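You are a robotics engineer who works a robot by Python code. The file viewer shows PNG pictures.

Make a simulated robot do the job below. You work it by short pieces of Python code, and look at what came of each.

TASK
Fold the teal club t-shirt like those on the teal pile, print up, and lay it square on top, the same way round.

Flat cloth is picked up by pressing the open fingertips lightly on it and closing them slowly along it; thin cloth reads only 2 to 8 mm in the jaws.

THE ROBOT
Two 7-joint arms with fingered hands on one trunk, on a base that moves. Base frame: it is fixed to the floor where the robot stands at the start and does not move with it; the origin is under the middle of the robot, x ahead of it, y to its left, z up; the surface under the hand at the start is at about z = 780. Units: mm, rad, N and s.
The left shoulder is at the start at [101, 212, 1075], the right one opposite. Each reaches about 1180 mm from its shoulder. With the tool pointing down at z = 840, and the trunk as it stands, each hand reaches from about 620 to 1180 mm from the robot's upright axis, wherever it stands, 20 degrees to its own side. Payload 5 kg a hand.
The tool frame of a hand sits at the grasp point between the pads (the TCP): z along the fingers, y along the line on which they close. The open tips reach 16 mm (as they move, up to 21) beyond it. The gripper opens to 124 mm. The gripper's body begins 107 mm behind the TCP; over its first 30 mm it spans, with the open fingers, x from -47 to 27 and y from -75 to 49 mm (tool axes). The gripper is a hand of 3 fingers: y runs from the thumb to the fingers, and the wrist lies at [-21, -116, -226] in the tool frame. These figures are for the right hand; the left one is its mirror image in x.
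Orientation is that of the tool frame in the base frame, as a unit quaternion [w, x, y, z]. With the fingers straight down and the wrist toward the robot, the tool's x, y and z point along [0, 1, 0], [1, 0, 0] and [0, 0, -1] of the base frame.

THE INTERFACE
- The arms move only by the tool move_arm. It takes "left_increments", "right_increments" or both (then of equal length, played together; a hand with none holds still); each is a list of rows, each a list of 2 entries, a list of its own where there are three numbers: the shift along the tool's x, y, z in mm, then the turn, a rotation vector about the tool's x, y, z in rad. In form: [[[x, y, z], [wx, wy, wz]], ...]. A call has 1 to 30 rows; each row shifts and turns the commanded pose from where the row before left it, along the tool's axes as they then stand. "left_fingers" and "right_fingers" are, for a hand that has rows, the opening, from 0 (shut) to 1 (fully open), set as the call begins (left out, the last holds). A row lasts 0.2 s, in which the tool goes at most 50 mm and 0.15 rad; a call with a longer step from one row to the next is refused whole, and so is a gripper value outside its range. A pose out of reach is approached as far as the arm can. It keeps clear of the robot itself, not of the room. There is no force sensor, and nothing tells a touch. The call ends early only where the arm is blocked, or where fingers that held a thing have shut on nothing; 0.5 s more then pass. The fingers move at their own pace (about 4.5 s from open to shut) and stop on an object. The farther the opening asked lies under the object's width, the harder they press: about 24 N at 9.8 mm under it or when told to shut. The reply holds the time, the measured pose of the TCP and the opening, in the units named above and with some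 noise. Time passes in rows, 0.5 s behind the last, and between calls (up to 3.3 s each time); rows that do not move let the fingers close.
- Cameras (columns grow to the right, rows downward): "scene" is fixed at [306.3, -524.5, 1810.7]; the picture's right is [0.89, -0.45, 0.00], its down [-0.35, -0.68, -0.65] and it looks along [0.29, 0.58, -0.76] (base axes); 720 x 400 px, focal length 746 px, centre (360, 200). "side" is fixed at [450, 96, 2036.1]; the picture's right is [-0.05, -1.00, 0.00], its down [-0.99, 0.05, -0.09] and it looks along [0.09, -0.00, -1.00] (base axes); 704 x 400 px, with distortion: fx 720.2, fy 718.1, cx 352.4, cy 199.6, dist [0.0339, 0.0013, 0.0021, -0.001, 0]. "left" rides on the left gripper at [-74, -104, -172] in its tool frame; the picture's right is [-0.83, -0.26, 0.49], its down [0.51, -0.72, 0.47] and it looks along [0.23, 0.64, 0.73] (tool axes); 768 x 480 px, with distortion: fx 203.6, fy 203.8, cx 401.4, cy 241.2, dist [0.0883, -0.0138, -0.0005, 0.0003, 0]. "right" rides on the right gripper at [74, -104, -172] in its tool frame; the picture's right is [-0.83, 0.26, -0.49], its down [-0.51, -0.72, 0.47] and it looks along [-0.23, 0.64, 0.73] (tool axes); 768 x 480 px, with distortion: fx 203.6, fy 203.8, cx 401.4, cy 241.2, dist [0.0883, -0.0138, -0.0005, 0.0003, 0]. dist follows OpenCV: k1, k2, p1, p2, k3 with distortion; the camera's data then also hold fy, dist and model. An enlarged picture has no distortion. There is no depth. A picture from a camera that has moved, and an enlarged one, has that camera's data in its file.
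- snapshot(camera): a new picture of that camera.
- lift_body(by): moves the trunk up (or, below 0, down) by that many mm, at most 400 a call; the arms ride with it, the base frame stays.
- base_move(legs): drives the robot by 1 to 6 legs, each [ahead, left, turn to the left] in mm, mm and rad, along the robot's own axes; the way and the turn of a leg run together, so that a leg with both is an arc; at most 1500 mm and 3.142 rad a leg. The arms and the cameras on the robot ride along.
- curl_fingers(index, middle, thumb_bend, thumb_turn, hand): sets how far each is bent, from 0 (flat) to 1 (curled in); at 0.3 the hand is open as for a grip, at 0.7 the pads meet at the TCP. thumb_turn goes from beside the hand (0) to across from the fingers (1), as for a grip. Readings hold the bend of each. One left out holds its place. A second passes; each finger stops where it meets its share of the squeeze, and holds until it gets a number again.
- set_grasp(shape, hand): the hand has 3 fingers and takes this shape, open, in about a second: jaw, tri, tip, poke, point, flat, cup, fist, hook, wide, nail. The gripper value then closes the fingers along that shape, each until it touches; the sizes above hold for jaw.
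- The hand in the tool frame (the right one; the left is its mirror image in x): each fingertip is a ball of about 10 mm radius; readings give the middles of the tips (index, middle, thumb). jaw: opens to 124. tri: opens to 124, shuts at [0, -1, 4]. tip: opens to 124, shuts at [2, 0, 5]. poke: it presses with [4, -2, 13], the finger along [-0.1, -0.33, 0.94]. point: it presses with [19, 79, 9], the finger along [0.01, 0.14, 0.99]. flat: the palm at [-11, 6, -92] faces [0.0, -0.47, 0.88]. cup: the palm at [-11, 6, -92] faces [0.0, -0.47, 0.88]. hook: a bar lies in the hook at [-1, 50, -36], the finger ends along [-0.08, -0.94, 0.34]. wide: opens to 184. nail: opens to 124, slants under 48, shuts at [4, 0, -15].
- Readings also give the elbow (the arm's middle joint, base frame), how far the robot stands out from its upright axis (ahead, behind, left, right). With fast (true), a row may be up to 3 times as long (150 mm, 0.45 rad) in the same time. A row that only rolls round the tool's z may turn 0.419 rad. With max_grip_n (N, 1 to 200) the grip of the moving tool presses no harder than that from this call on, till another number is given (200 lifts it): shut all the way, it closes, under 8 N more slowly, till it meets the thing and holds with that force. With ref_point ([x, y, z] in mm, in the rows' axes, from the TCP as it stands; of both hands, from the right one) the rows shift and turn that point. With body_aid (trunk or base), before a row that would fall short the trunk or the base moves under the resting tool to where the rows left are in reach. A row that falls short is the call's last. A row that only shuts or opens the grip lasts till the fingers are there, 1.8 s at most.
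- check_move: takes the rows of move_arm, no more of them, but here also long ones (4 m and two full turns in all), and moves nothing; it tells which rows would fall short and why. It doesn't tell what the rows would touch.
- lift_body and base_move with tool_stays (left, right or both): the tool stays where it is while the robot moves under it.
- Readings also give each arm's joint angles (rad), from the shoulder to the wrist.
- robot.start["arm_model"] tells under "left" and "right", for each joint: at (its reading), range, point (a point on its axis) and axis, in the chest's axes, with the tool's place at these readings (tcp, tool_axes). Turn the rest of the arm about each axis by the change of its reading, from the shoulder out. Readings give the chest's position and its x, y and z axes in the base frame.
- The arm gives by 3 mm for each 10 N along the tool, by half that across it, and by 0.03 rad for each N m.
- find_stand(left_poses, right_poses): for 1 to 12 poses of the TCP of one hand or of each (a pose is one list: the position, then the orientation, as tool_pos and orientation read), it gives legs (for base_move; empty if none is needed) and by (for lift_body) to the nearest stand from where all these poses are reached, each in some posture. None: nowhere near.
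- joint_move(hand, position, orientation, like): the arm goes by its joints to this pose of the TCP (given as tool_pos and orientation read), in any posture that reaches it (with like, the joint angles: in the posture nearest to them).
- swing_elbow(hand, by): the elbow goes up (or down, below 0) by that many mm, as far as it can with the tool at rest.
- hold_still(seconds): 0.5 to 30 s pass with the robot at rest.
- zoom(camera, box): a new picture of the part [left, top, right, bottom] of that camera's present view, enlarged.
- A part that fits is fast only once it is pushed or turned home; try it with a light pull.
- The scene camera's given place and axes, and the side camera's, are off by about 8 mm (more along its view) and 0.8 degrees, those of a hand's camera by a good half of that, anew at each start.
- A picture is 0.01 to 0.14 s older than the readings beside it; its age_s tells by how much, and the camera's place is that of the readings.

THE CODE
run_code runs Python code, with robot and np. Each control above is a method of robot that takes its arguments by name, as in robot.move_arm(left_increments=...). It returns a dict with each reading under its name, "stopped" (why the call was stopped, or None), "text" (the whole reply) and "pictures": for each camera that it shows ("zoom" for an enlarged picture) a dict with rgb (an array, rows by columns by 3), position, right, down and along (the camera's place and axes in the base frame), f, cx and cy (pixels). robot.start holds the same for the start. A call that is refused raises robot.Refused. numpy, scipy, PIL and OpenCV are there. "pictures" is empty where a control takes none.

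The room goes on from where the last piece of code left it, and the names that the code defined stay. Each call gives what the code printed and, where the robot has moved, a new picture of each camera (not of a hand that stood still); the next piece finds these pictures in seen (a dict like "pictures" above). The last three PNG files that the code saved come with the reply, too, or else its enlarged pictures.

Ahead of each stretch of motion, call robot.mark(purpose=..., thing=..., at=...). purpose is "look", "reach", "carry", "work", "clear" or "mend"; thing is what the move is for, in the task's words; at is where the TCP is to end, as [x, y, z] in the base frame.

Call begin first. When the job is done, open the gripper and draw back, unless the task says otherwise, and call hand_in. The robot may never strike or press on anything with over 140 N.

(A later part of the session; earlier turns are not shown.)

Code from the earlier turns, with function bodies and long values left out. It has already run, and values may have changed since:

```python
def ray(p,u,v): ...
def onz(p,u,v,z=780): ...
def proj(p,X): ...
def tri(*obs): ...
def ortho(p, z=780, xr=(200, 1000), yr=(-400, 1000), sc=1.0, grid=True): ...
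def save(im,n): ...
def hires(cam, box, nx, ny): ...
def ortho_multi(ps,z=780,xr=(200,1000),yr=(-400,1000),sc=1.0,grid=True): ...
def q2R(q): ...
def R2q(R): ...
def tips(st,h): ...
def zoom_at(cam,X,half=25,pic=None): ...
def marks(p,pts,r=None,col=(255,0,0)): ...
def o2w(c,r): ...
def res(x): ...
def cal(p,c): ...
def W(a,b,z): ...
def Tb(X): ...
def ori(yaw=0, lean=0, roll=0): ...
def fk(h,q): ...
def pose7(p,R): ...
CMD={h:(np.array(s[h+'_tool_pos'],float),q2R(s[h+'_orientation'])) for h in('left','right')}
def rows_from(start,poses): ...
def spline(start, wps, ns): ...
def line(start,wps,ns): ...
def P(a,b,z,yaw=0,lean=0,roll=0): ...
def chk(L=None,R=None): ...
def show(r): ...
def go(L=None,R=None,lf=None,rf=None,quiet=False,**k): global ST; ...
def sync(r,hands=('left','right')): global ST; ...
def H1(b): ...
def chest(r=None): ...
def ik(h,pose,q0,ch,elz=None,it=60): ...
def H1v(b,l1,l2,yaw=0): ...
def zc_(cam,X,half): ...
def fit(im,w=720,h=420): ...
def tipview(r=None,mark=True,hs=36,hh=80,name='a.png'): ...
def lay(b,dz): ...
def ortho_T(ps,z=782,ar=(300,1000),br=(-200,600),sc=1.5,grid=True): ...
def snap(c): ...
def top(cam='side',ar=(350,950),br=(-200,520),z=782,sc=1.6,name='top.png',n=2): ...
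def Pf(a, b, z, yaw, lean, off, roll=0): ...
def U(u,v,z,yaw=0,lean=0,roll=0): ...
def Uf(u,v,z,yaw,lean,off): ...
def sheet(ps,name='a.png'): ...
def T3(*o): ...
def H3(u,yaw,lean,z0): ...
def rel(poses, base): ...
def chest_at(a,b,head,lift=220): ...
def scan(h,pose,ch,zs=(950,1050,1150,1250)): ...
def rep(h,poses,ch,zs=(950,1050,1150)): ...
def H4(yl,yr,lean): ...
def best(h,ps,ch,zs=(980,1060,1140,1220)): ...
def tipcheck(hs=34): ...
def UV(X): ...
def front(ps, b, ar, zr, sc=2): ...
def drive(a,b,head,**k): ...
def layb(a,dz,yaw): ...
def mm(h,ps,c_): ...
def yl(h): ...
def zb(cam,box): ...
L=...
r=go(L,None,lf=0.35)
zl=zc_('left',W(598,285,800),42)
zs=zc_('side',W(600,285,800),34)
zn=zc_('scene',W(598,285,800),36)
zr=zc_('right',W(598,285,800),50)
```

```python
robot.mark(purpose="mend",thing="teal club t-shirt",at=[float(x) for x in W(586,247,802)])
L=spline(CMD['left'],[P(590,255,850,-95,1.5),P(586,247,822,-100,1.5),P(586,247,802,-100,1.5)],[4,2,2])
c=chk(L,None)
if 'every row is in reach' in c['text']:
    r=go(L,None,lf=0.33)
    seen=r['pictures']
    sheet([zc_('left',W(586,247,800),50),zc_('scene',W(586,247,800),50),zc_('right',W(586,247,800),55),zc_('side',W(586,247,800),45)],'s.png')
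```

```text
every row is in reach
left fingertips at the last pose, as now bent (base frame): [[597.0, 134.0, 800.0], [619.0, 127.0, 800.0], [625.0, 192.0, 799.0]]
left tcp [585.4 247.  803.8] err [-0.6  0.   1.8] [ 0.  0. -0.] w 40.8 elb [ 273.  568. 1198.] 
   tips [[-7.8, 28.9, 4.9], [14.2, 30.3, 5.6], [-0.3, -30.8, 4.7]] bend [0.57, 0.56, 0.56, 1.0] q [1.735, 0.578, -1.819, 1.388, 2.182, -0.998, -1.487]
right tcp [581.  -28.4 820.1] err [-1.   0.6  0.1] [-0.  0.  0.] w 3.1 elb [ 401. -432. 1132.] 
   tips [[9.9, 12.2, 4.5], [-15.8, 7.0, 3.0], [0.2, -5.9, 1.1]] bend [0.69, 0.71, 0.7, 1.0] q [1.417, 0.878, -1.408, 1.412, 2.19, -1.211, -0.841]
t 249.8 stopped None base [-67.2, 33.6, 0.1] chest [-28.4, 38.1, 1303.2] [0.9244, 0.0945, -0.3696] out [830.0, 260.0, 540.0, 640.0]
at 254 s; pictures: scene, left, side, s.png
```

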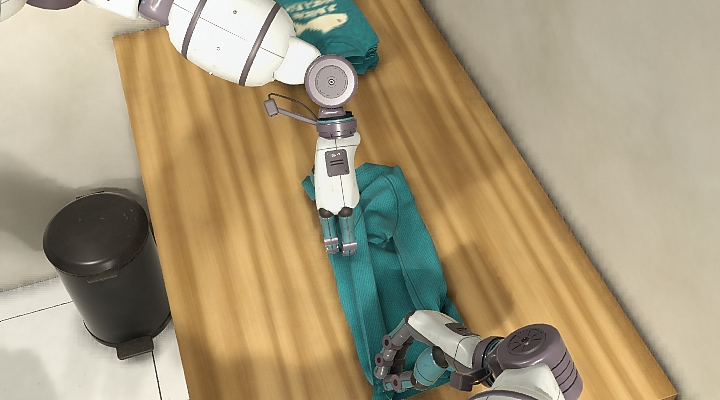

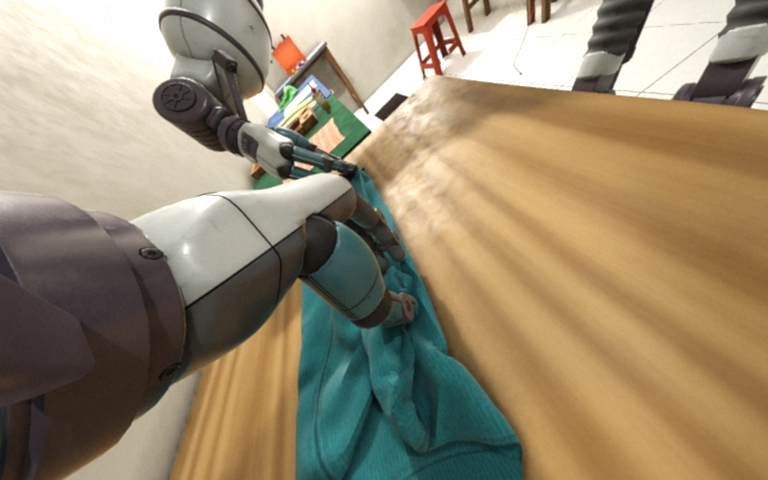

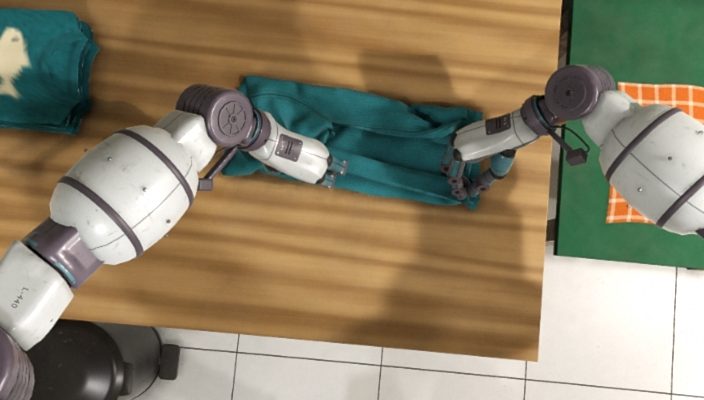

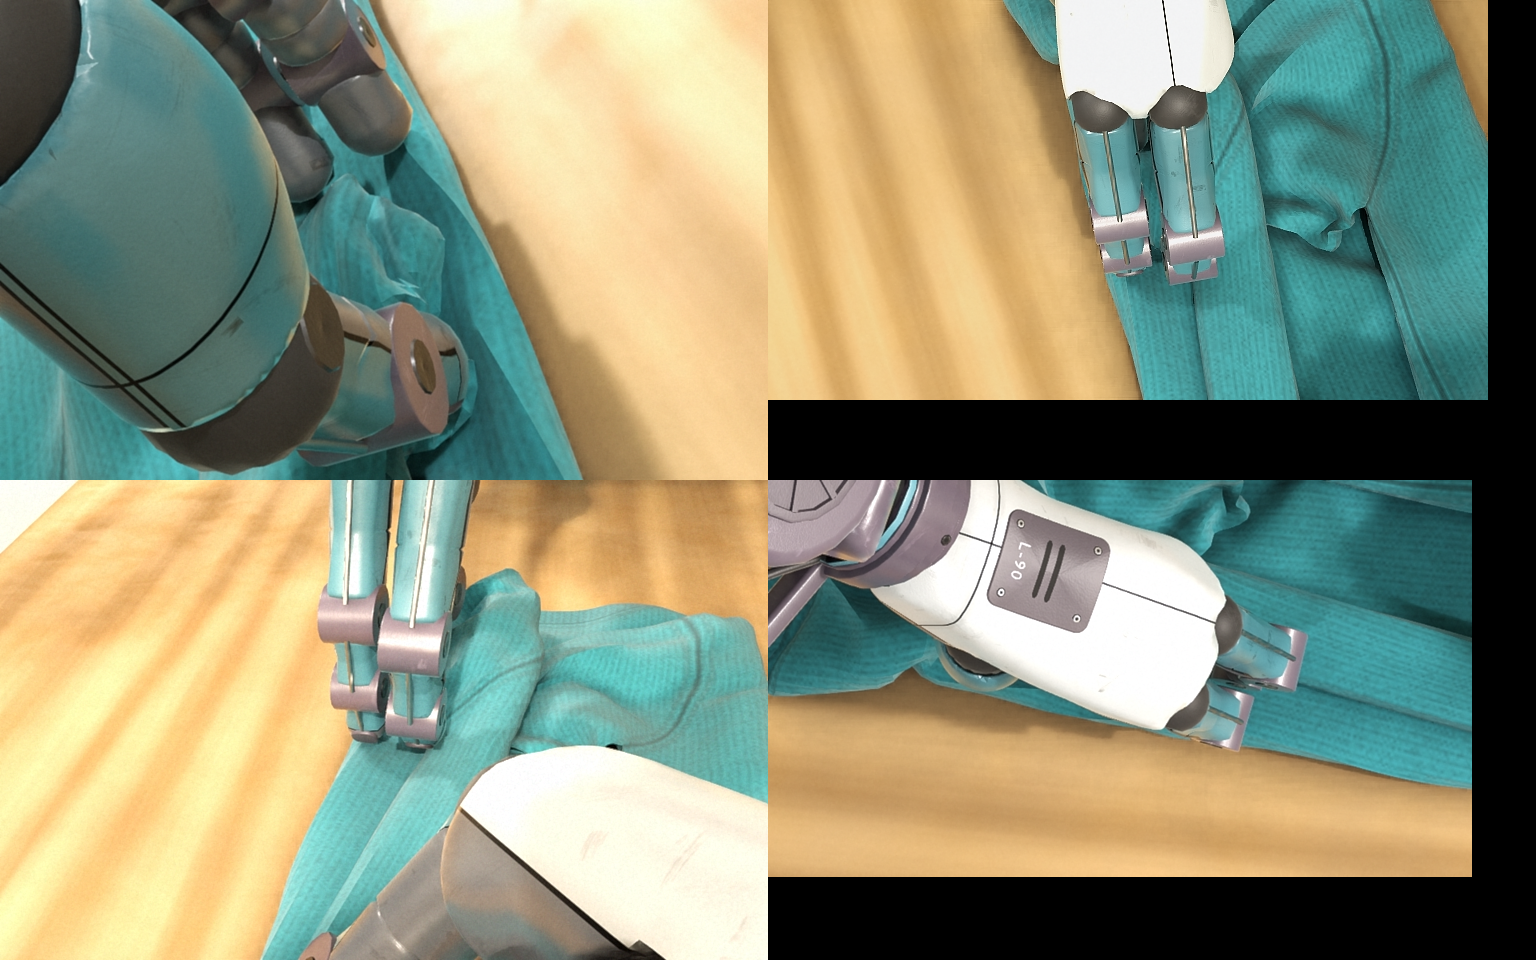

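```python
robot.mark(purpose="mend",thing="teal club t-shirt",at=[float(x) for x in W(520,240,885)])
L=spline(CMD['left'],[P(586,247,802,-100,1.5)],[9])
r=go(L,None,lf=0.0,quiet=True)
L=spline(CMD['left'],[P(578,246,835,-98,1.5),P(520,240,885,-92,1.5)],[2,4])
R=spline(CMD['right'],[P(570,-29,832,88,1.5,30),P(530,-29,848,88,1.5,15)],[2,4])
r=go(L,R)
seen=r['pictures']
sheet([zc_('left',W(520,260,850),80),zc_('scene',W(540,270,830),80),zc_('right',W(530,260,840),90),zc_('side',W(540,270,830),80)],'s.png')
```

```text
left tcp [519.  240.1 886.9] err [-1.   0.1  1.9] [0. 0. 0.] w 0.0 elb [ 221.  625. 1258.] 
   tips [[-9.5, 1.6, 5.6], [15.9, 2.9, 4.2], [0.1, -8.9, 4.1]] bend [0.71, 0.71, 0.7, 1.0] q [1.871, 0.749, -1.866, 1.737, 2.103, -0.862, -1.176]
right tcp [528.6 -28.  849.3] err [-1.4  1.   1.3] [0. 0. 0.] w 3.1 elb [ 357. -502. 1176.] 
   tips [[9.9, 12.2, 4.5], [-15.8, 7.0, 3.0], [1.2, -5.5, 0.9]] bend [0.69, 0.71, 0.7, 1.0] q [1.45, 1.07, -1.452, 1.84, 1.901, -0.904, -0.7]
t 261.7 stopped None base [-67.2, 33.6, 0.1] chest [-28.9, 38.2, 1303.9] [0.925, 0.0946, -0.3681] out [750.0, 260.0, 600.0, 700.0]
at 262 s; pictures: scene, right, left, side, s.png
```

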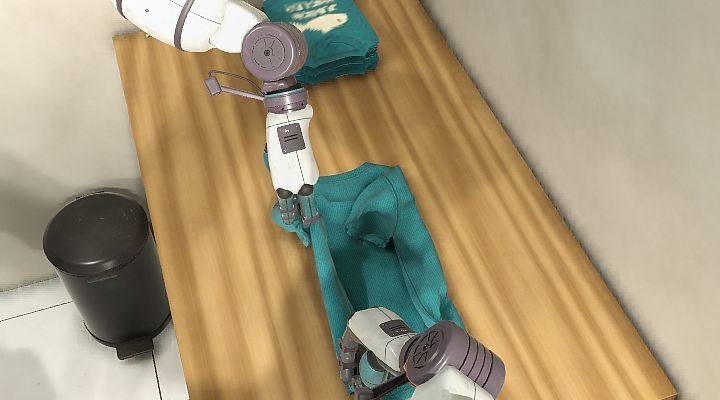

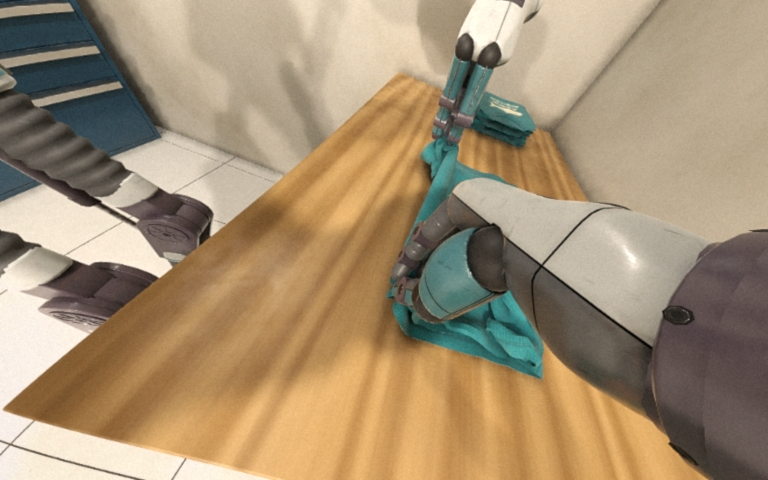

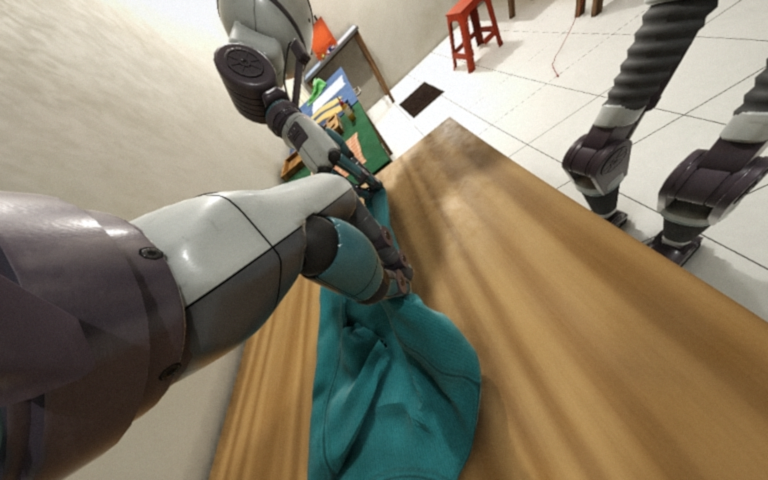

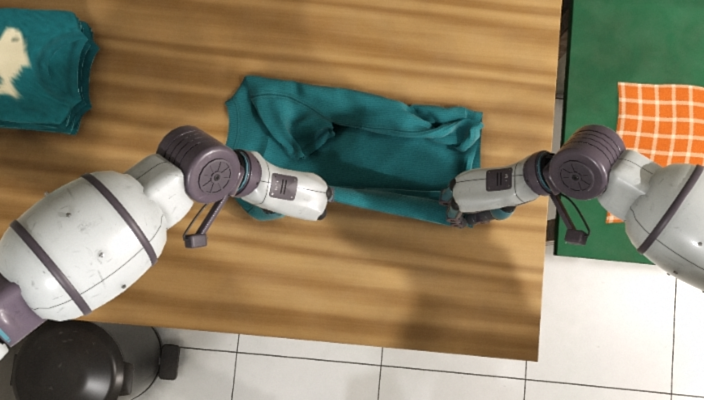

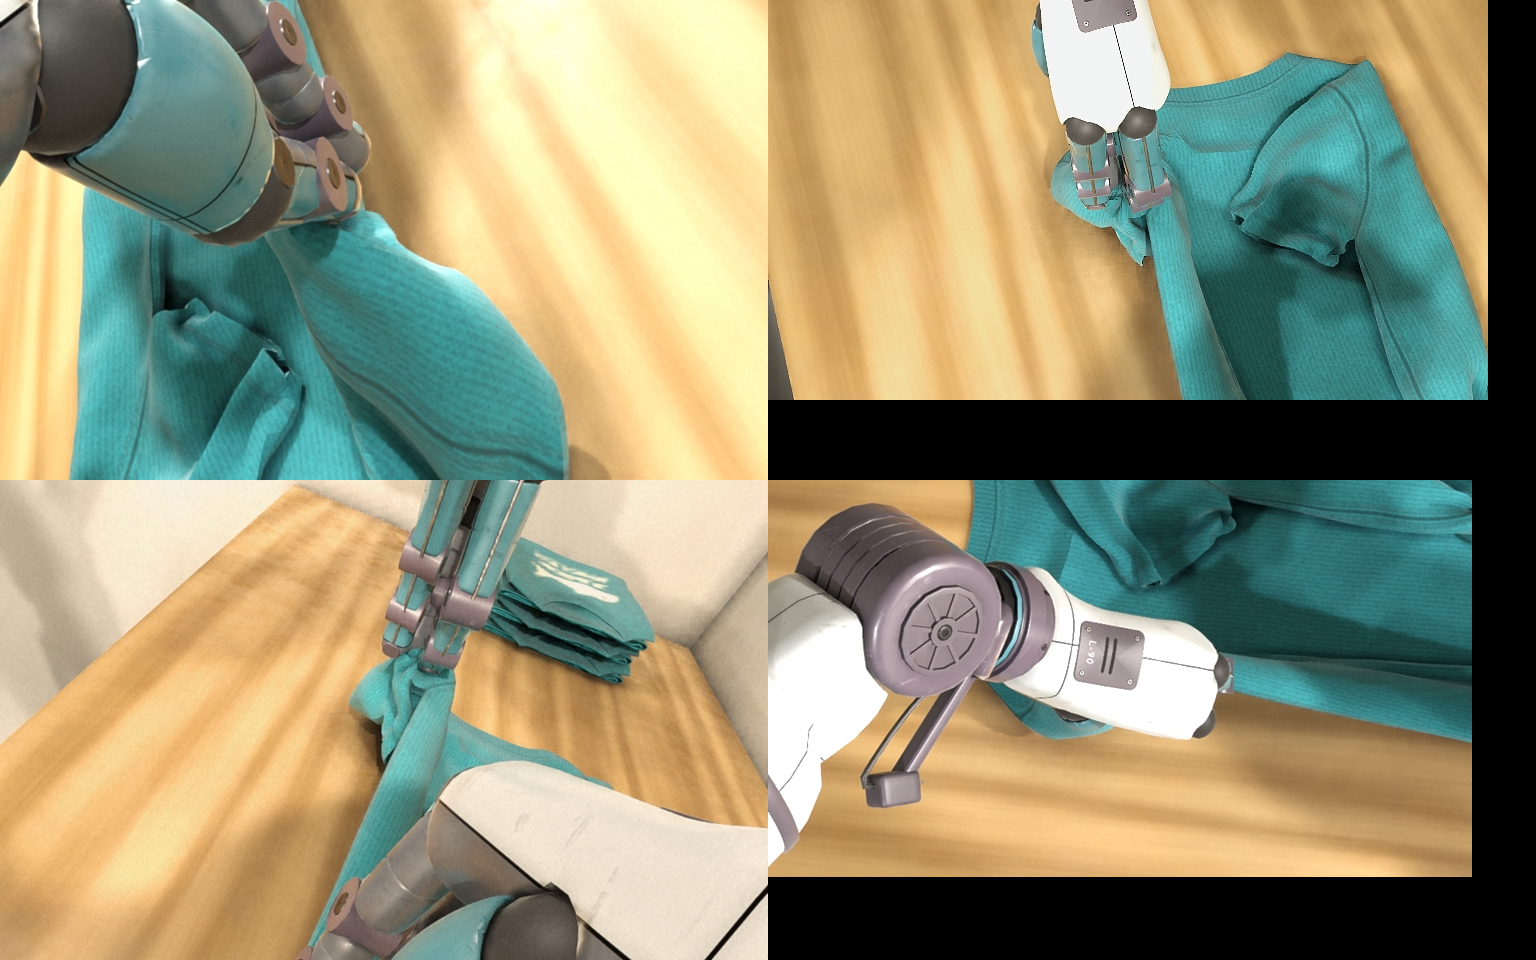

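```python
robot.mark(purpose="mend",thing="teal club t-shirt",at=[float(x) for x in W(492,240,803)])
L=spline(CMD['left'],[P(475,240,875,-90,1.5),P(447,240,863,-88,1.5),P(452,240,845,-88,1.5,-5),P(492,240,803,-88,1.5,-12)],[3,2,1,4])
R=spline(CMD['right'],[P(500,-29,832,88,1.5,5),P(481,-29,813,88,1.5,0),P(479,-29,808,88,1.5,0),P(479,-29,805,88,1.5,0)],[3,2,1,4])
c=chk(L,R)
r=go(L,R)
seen=r['pictures']
sheet([zc_('left',W(480,260,800),80),zc_('scene',W(490,260,800),80),zc_('right',W(480,250,800),90),zc_('side',W(500,270,800),80)],'s.png')
```

```text
every row is in reach
left fingertips at the last pose, as now bent (base frame): [[509.0, 168.0, 802.0], [535.0, 163.0, 796.0], [520.0, 176.0, 800.0]]
right fingertips at the last pose, as now bent (base frame): [[462.0, -83.0, 801.0], [485.0, -92.0, 803.0], [467.0, -101.0, 804.0]]
left tcp [491.9 240.2 803.2] err [-0.1  0.2  0.2] [0. 0. 0.] w 0.0 elb [ 237.  605. 1211.] 
   tips [[-9.5, 1.6, 5.6], [15.9, 2.9, 4.2], [0.1, -8.9, 4.1]] bend [0.71, 0.71, 0.7, 1.0] q [1.763, 0.684, -1.902, 1.606, 2.178, -0.909, -1.157]
right tcp [478.2 -28.1 804.7] err [-0.8  0.9 -0.3] [0. 0. 0.] w 3.1 elb [ 323. -531. 1173.] 
   tips [[9.9, 12.2, 4.5], [-15.8, 7.0, 3.0], [0.4, -4.7, 1.0]] bend [0.69, 0.71, 0.7, 1.0] q [1.37, 1.155, -1.518, 2.068, 1.45, -0.649, -0.508]
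t 265.1 stopped None base [-67.2, 33.6, 0.1] chest [-28.6, 38.2, 1302.5] [0.924, 0.0944, -0.3706] out [760.0, 260.0, 580.0, 720.0]
at 265 s; pictures: scene, right, left, side, s.png
```

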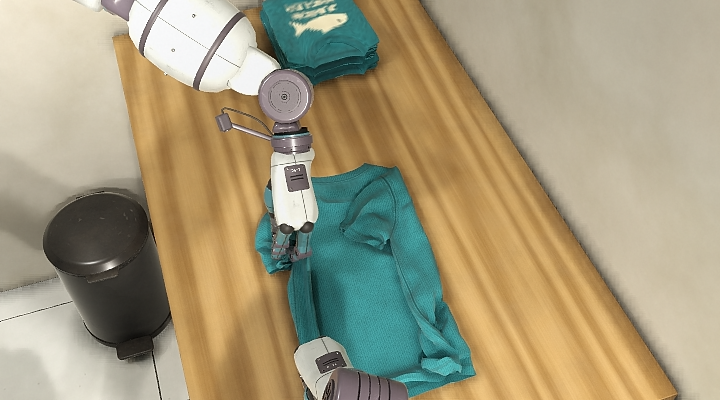

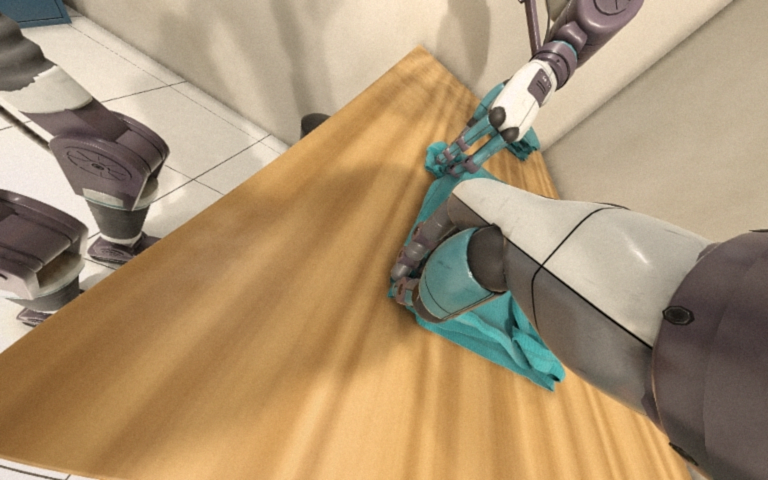

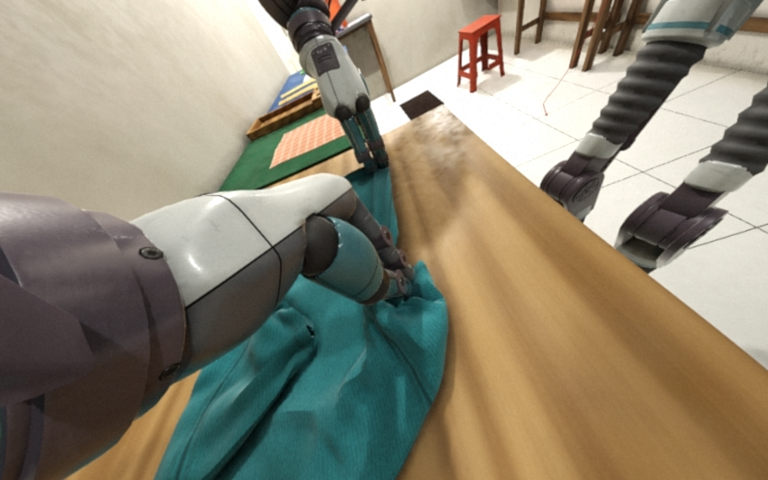

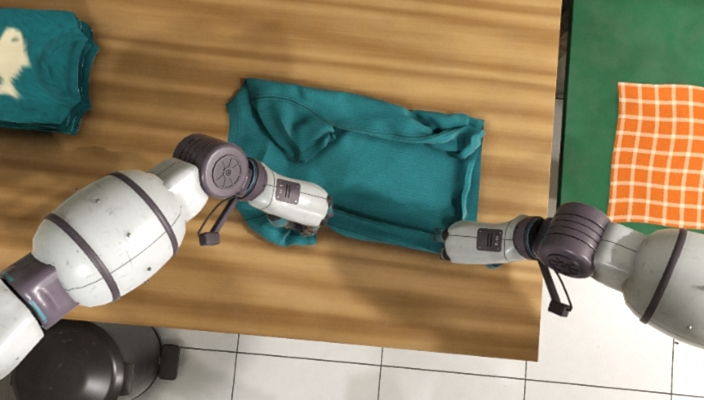

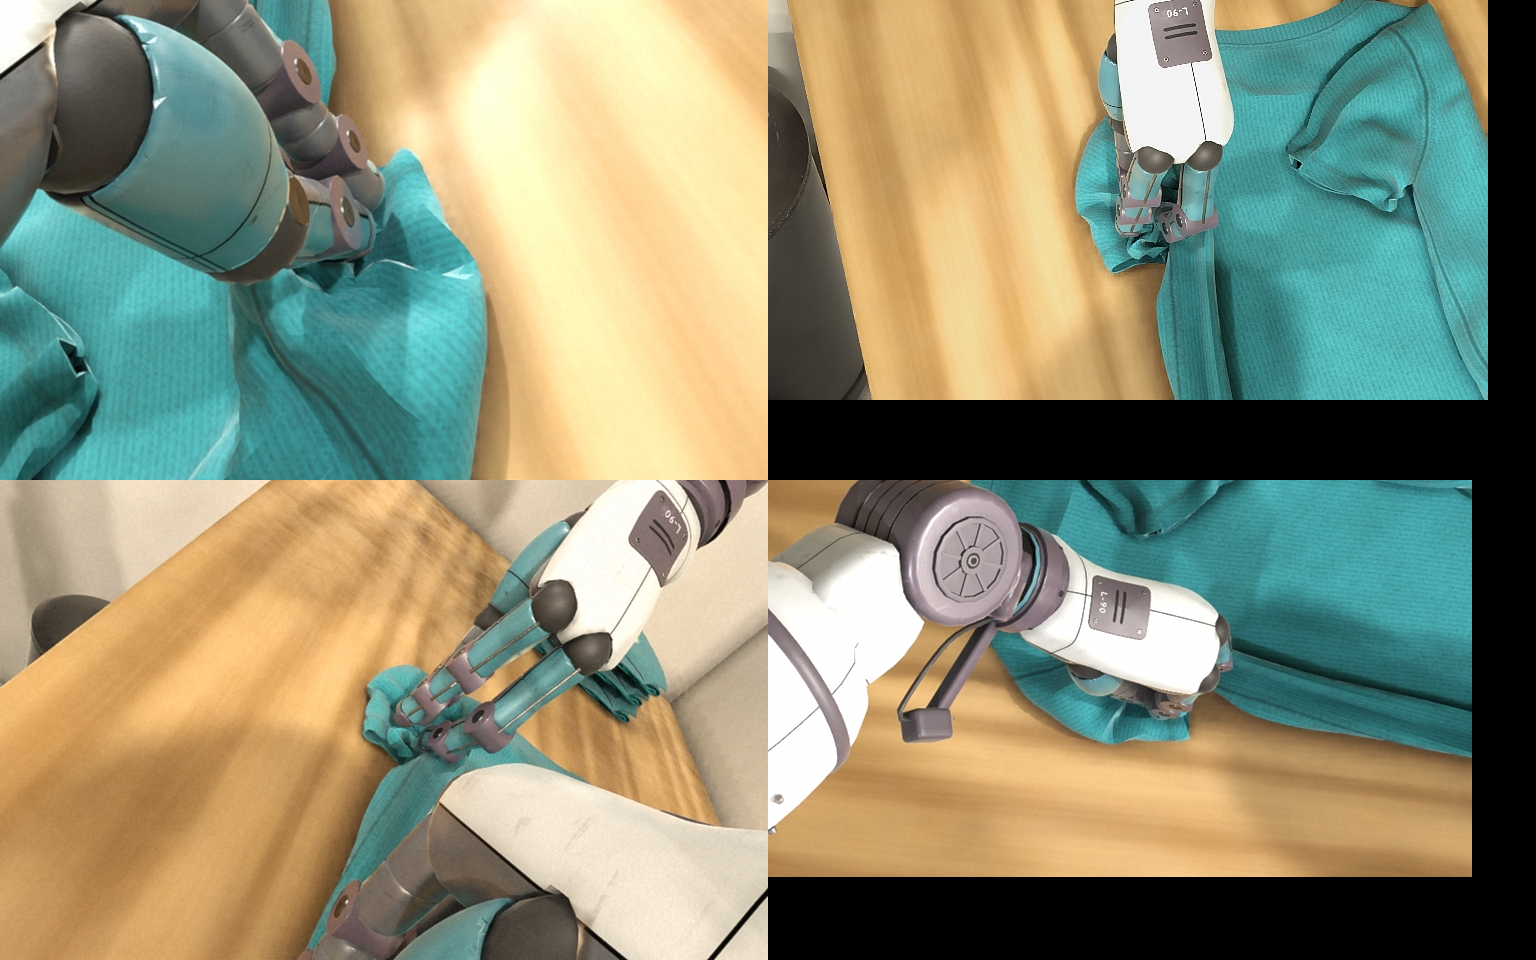

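```python
robot.mark(purpose="mend",thing="teal club t-shirt",at=[float(x) for x in W(520,275,860)])
L=spline(CMD['left'],[P(492,240,803,-88,1.5,-12),P(498,243,825,-86,1.5,-8),P(520,280,860,-75,1.5,0)],[5,2,3])
r=go(L,None,lf=0.3)
seen=r['pictures']
sheet([zc_('left',W(480,260,795),60),zc_('scene',W(485,260,795),55),zc_('right',W(480,250,795),60),zc_('side',W(490,270,795),55)],'s.png')
top(ar=(400,820),br=(-100,480),sc=2,name='t.png')
```

```text
left tcp [520.  280.  861.8] err [-0.   0.   1.8] [-0.    0.    0.01] w 37.2 elb [ 186.  649. 1261.] 
   tips [[-8.4, 27.6, 4.9], [15.7, 29.2, 4.3], [-0.6, -29.9, 4.5]] bend [0.58, 0.58, 0.58, 1.0] q [1.881, 0.834, -1.943, 1.78, 2.011, -0.665, -0.948]
right tcp [478.7 -28.1 805.6] err [-0.3  0.9  0.6] [0. 0. 0.] w 3.1 elb [ 323. -531. 1174.] 
   tips [[9.1, 11.6, 4.9], [-15.8, 7.0, 3.0], [0.4, -4.7, 1.0]] bend [0.69, 0.71, 0.7, 1.0] q [1.367, 1.154, -1.52, 2.065, 1.45, -0.648, -0.51]
t 268.4 stopped None base [-67.2, 33.7, 0.1] chest [-29.2, 38.2, 1304.1] [0.9253, 0.0944, -0.3672] out [720.0, 260.0, 640.0, 720.0]
at 269 s; pictures: scene, left, side, s.png, t.png
```

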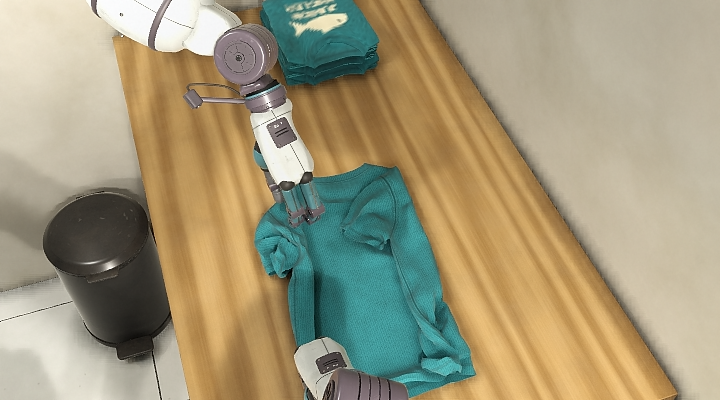

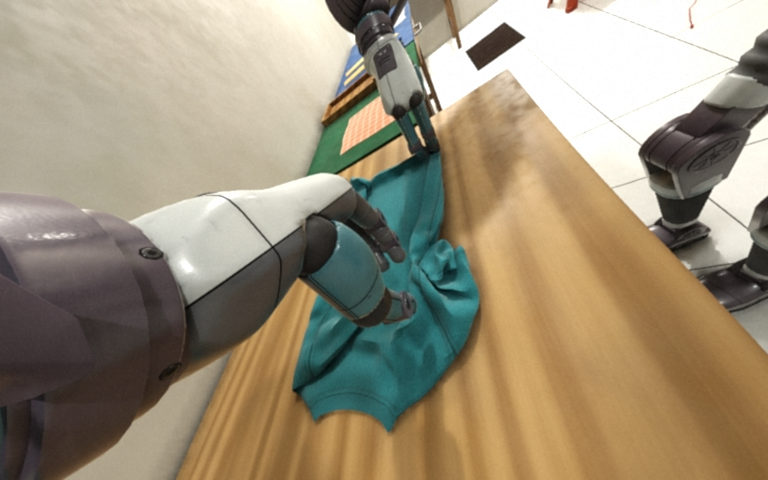

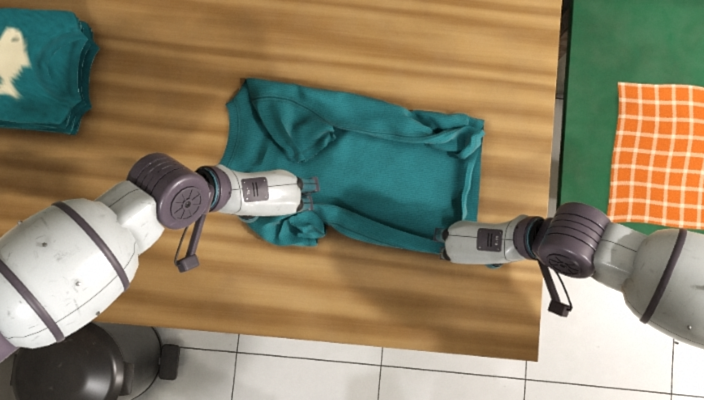

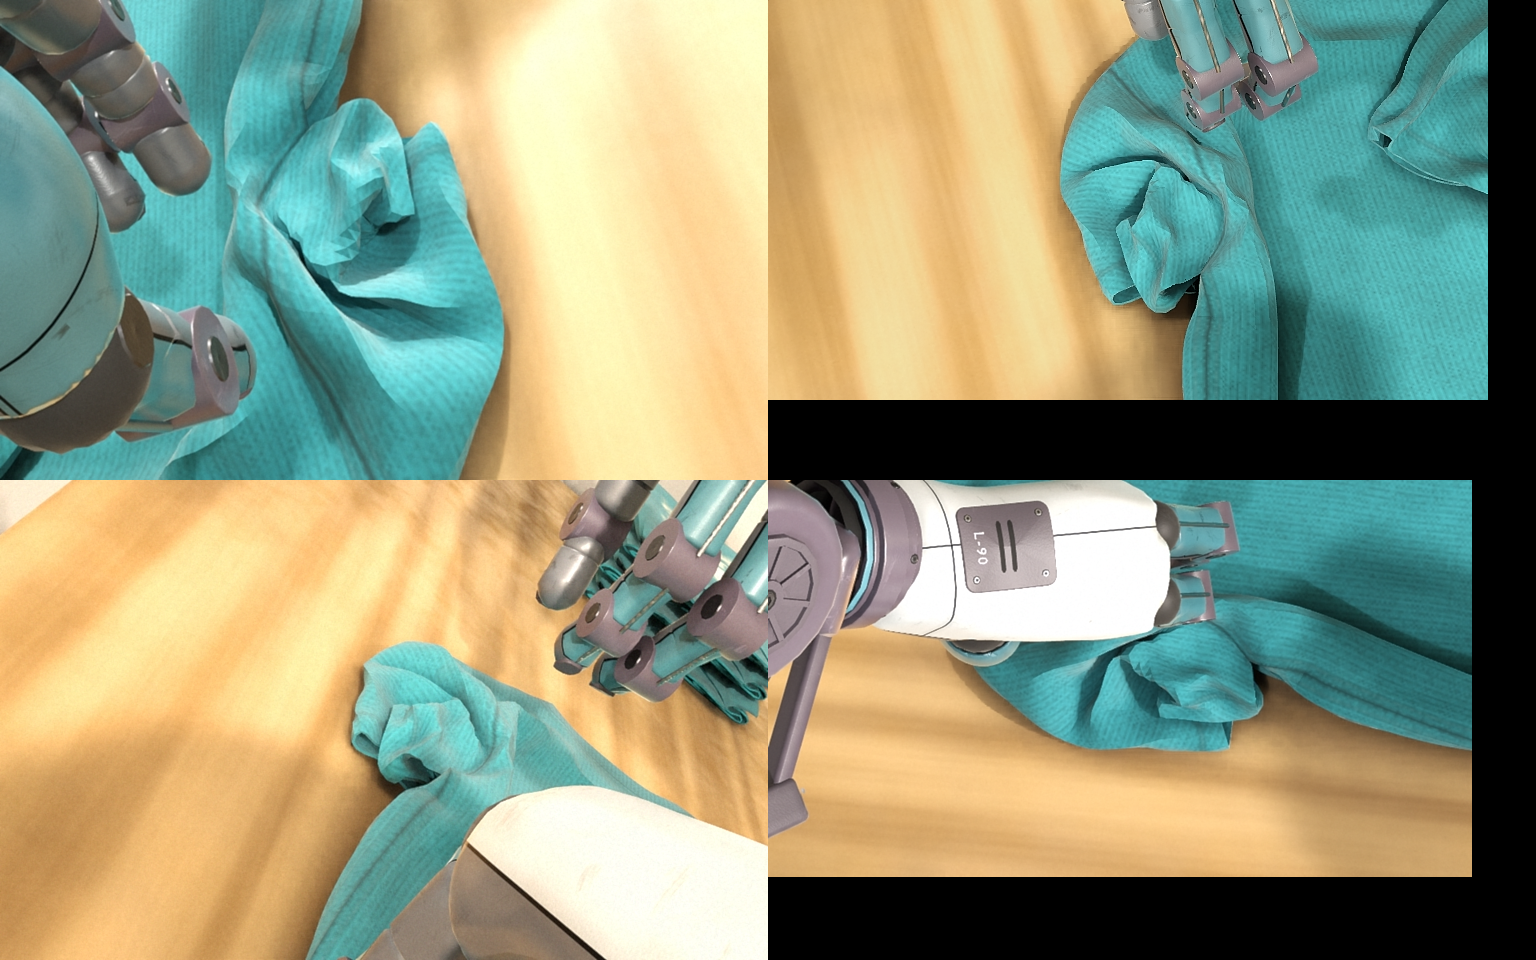

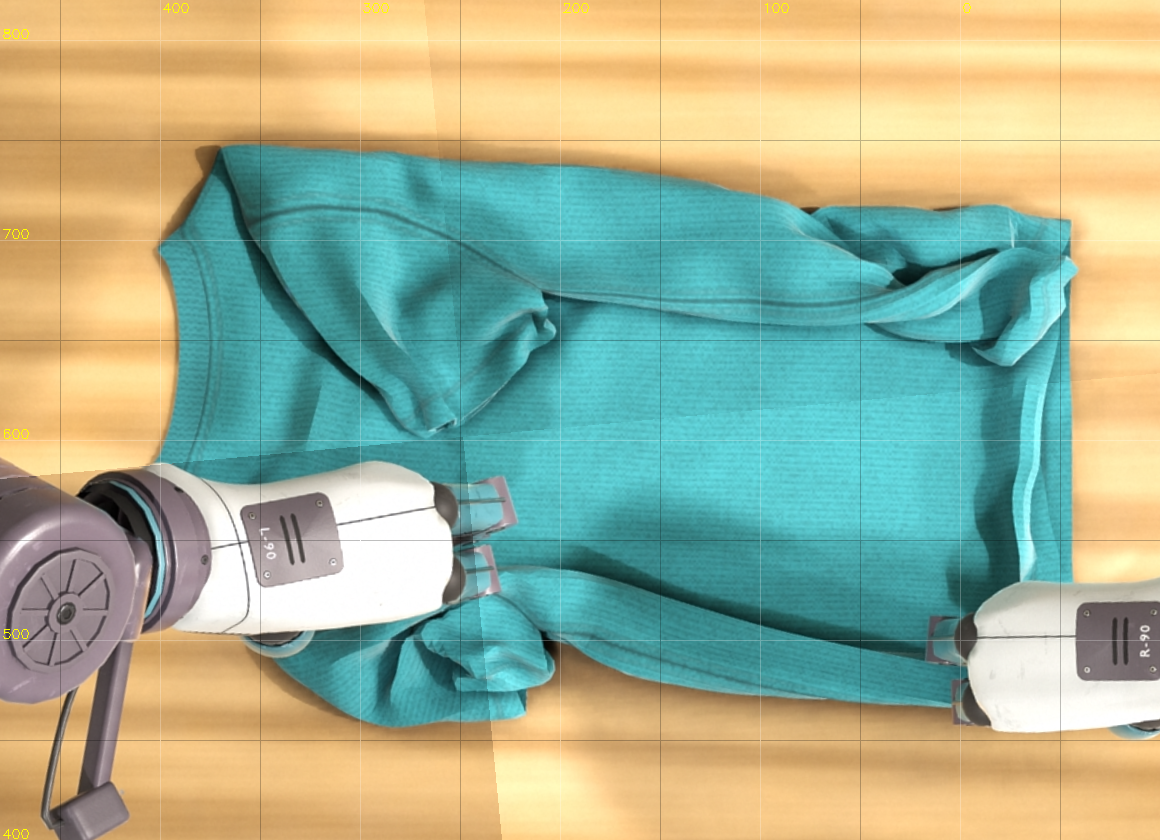

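```python
th=[0,-30,4]
robot.mark(purpose="mend",thing="teal club t-shirt",at=[float(x) for x in W(422,222,792)])
L=spline(CMD['left'],[Pf(470,255,840,-95,4,th),Pf(466,243,810,-100,4,th),Pf(466,243,786.5,-100,4,th)],[3,2,3])
L2=line(L[-1],[Pf(425,250,786.5,-103,4,th)],[4])
c=chk(L+L2,None)
if 'every row is in reach' in c['text']:
    r=go(L+L2,None)
    seen=r['pictures']
    sheet([zc_('left',W(440,245,790),60),zc_('scene',W(450,250,790),55),zc_('right',W(440,240,790),60),zc_('side',W(450,260,790),55)],'s.png')
```

```text
every row is in reach
left fingertips at the last pose, as now bent (base frame): [[427.0, 136.0, 791.0], [448.0, 127.0, 791.0], [456.0, 187.0, 788.0]]
left tcp [418.9 221.3 795.2] err [0.6 0.2 2.6] [0.01 0.01 0.01] w 36.5 elb [ 196.  635. 1207.] 
   tips [[-8.4, 27.6, 4.9], [15.7, 29.2, 4.3], [1.0, -29.5, 4.0]] bend [0.58, 0.58, 0.59, 1.0] q [1.733, 0.789, -1.918, 1.843, 2.04, -0.81, -1.356]
right tcp [477.9 -28.4 805.1] err [-1.1  0.6  0.1] [0. 0. 0.] w 3.1 elb [ 323. -531. 1173.] 
   tips [[9.1, 11.6, 4.9], [-15.8, 7.0, 3.0], [0.4, -4.7, 1.0]] bend [0.69, 0.71, 0.7, 1.0] q [1.368, 1.154, -1.52, 2.068, 1.45, -0.649, -0.506]
t 271.5 stopped None base [-67.2, 33.6, 0.1] chest [-29.0, 38.0, 1303.4] [0.9246, 0.0945, -0.3689] out [670.0, 260.0, 620.0, 720.0]
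at 272 s; pictures: scene, left, side, s.png
```

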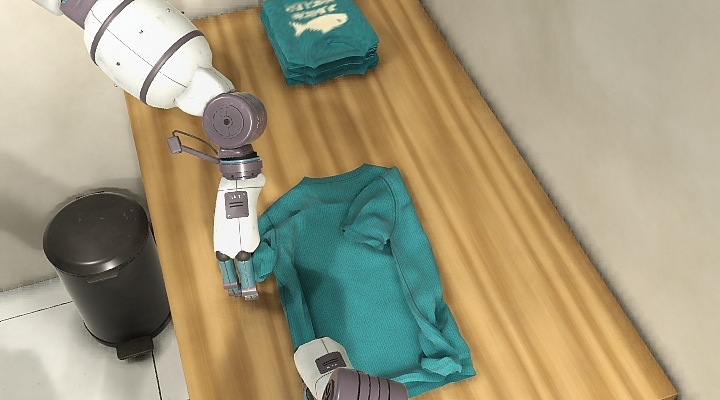

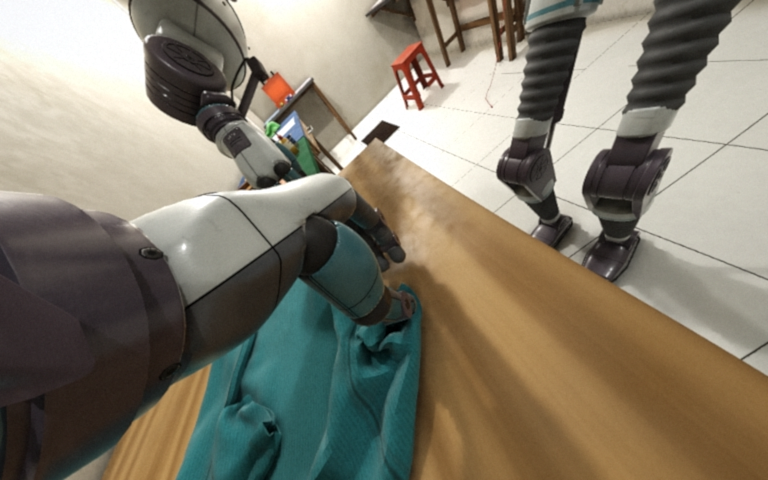

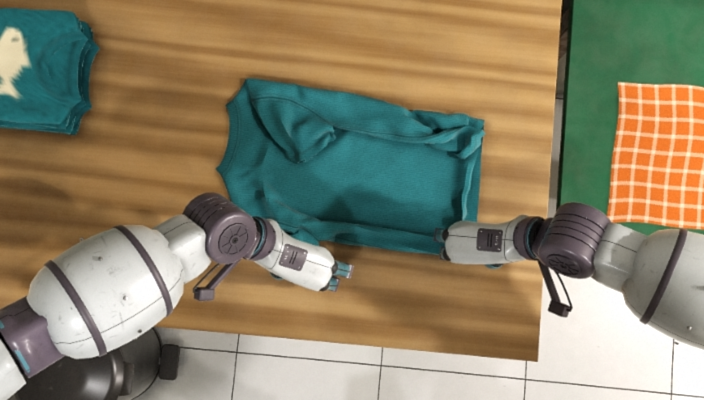

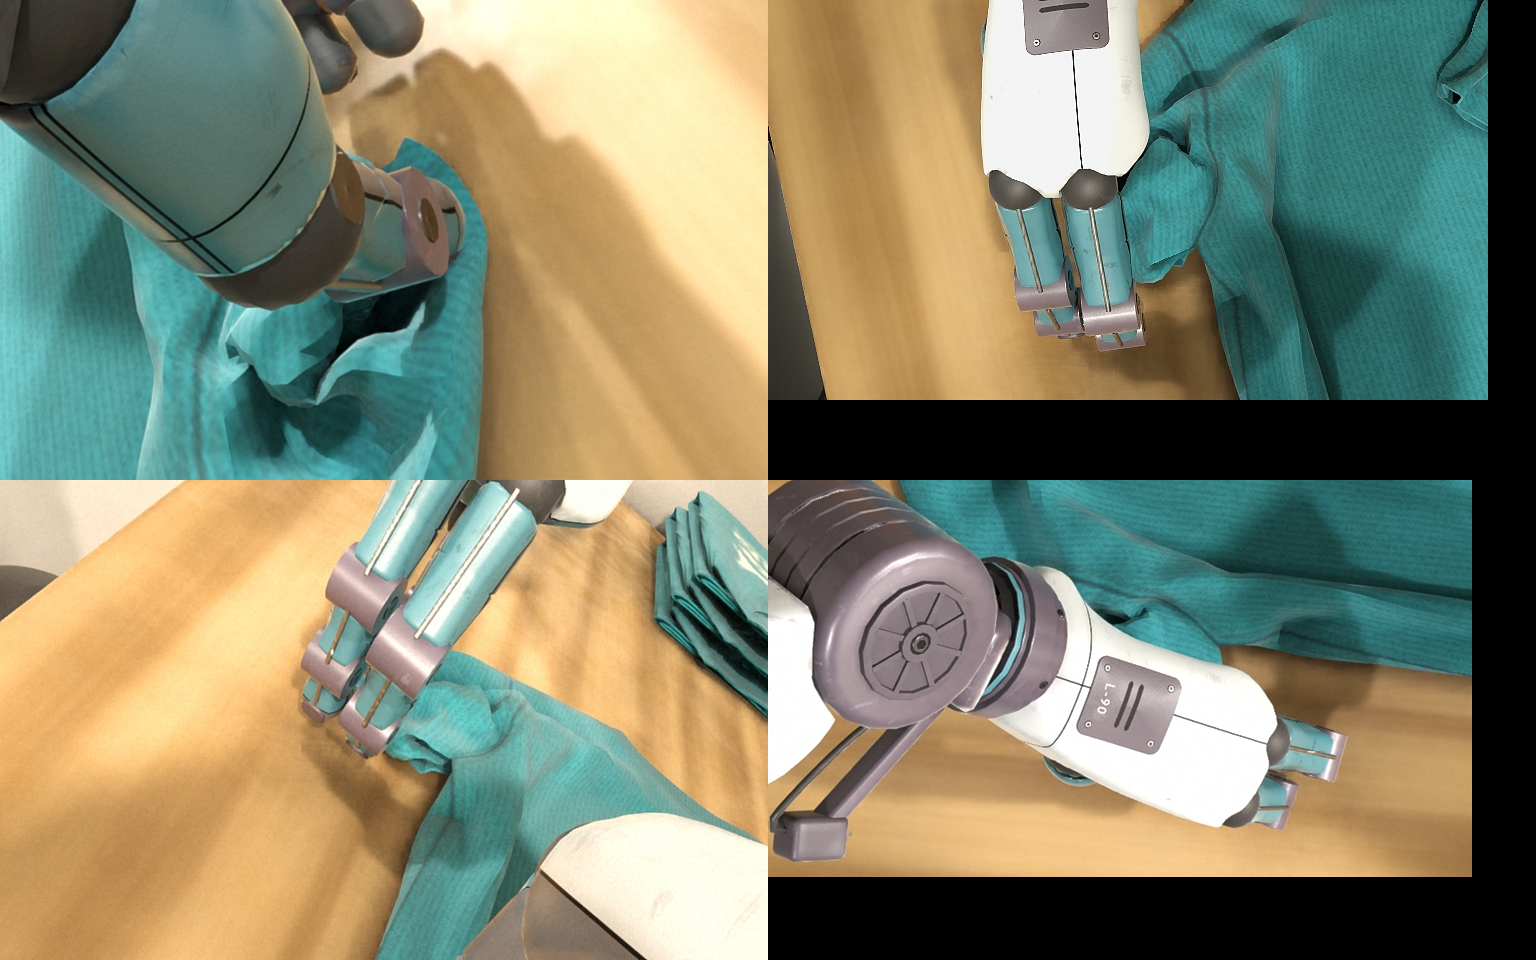

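```python
robot.mark(purpose="mend",thing="teal club t-shirt",at=[float(x) for x in W(378,272,792)])
L=line(CMD['left'],[Pf(385,302,786.5,-105,4,th)],[5])
c=chk(L,None)
if 'every row is in reach' in c['text']:
    r=go(L,None)
    seen=r['pictures']
    sheet([zc_('left',W(410,285,790),70),zc_('scene',W(440,270,790),65),zc_('right',W(440,260,790),70),zc_('side',W(450,270,790),65)],'s.png')
```

```text
every row is in reach
left fingertips at the last pose, as now bent (base frame): [[393.0, 195.0, 791.0], [414.0, 185.0, 791.0], [424.0, 243.0, 788.0]]
left tcp [377.8 273.2 795.4] err [ 0.5 -0.2  2.8] [-0.    0.01  0.  ] w 37.4 elb [ 144.  666. 1213.] 
   tips [[-8.4, 27.6, 4.9], [15.7, 29.2, 4.3], [-0.6, -29.1, 3.6]] bend [0.58, 0.58, 0.58, 1.0] q [1.731, 0.916, -1.925, 1.906, 2.047, -0.859, -1.452]
right tcp [477.8 -28.7 805.2] err [-1.2  0.3  0.2] [0. 0. 0.] w 3.1 elb [ 322. -533. 1173.] 
   tips [[9.1, 11.6, 4.9], [-15.8, 7.0, 3.0], [0.4, -4.7, 1.0]] bend [0.69, 0.71, 0.7, 1.0] q [1.372, 1.157, -1.518, 2.072, 1.449, -0.651, -0.504]
t 273.1 stopped None base [-67.2, 33.6, 0.1] chest [-28.6, 38.1, 1302.0] [0.9236, 0.0944, -0.3715] out [640.0, 260.0, 660.0, 720.0]
at 274 s; pictures: scene, left, side, s.png
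```

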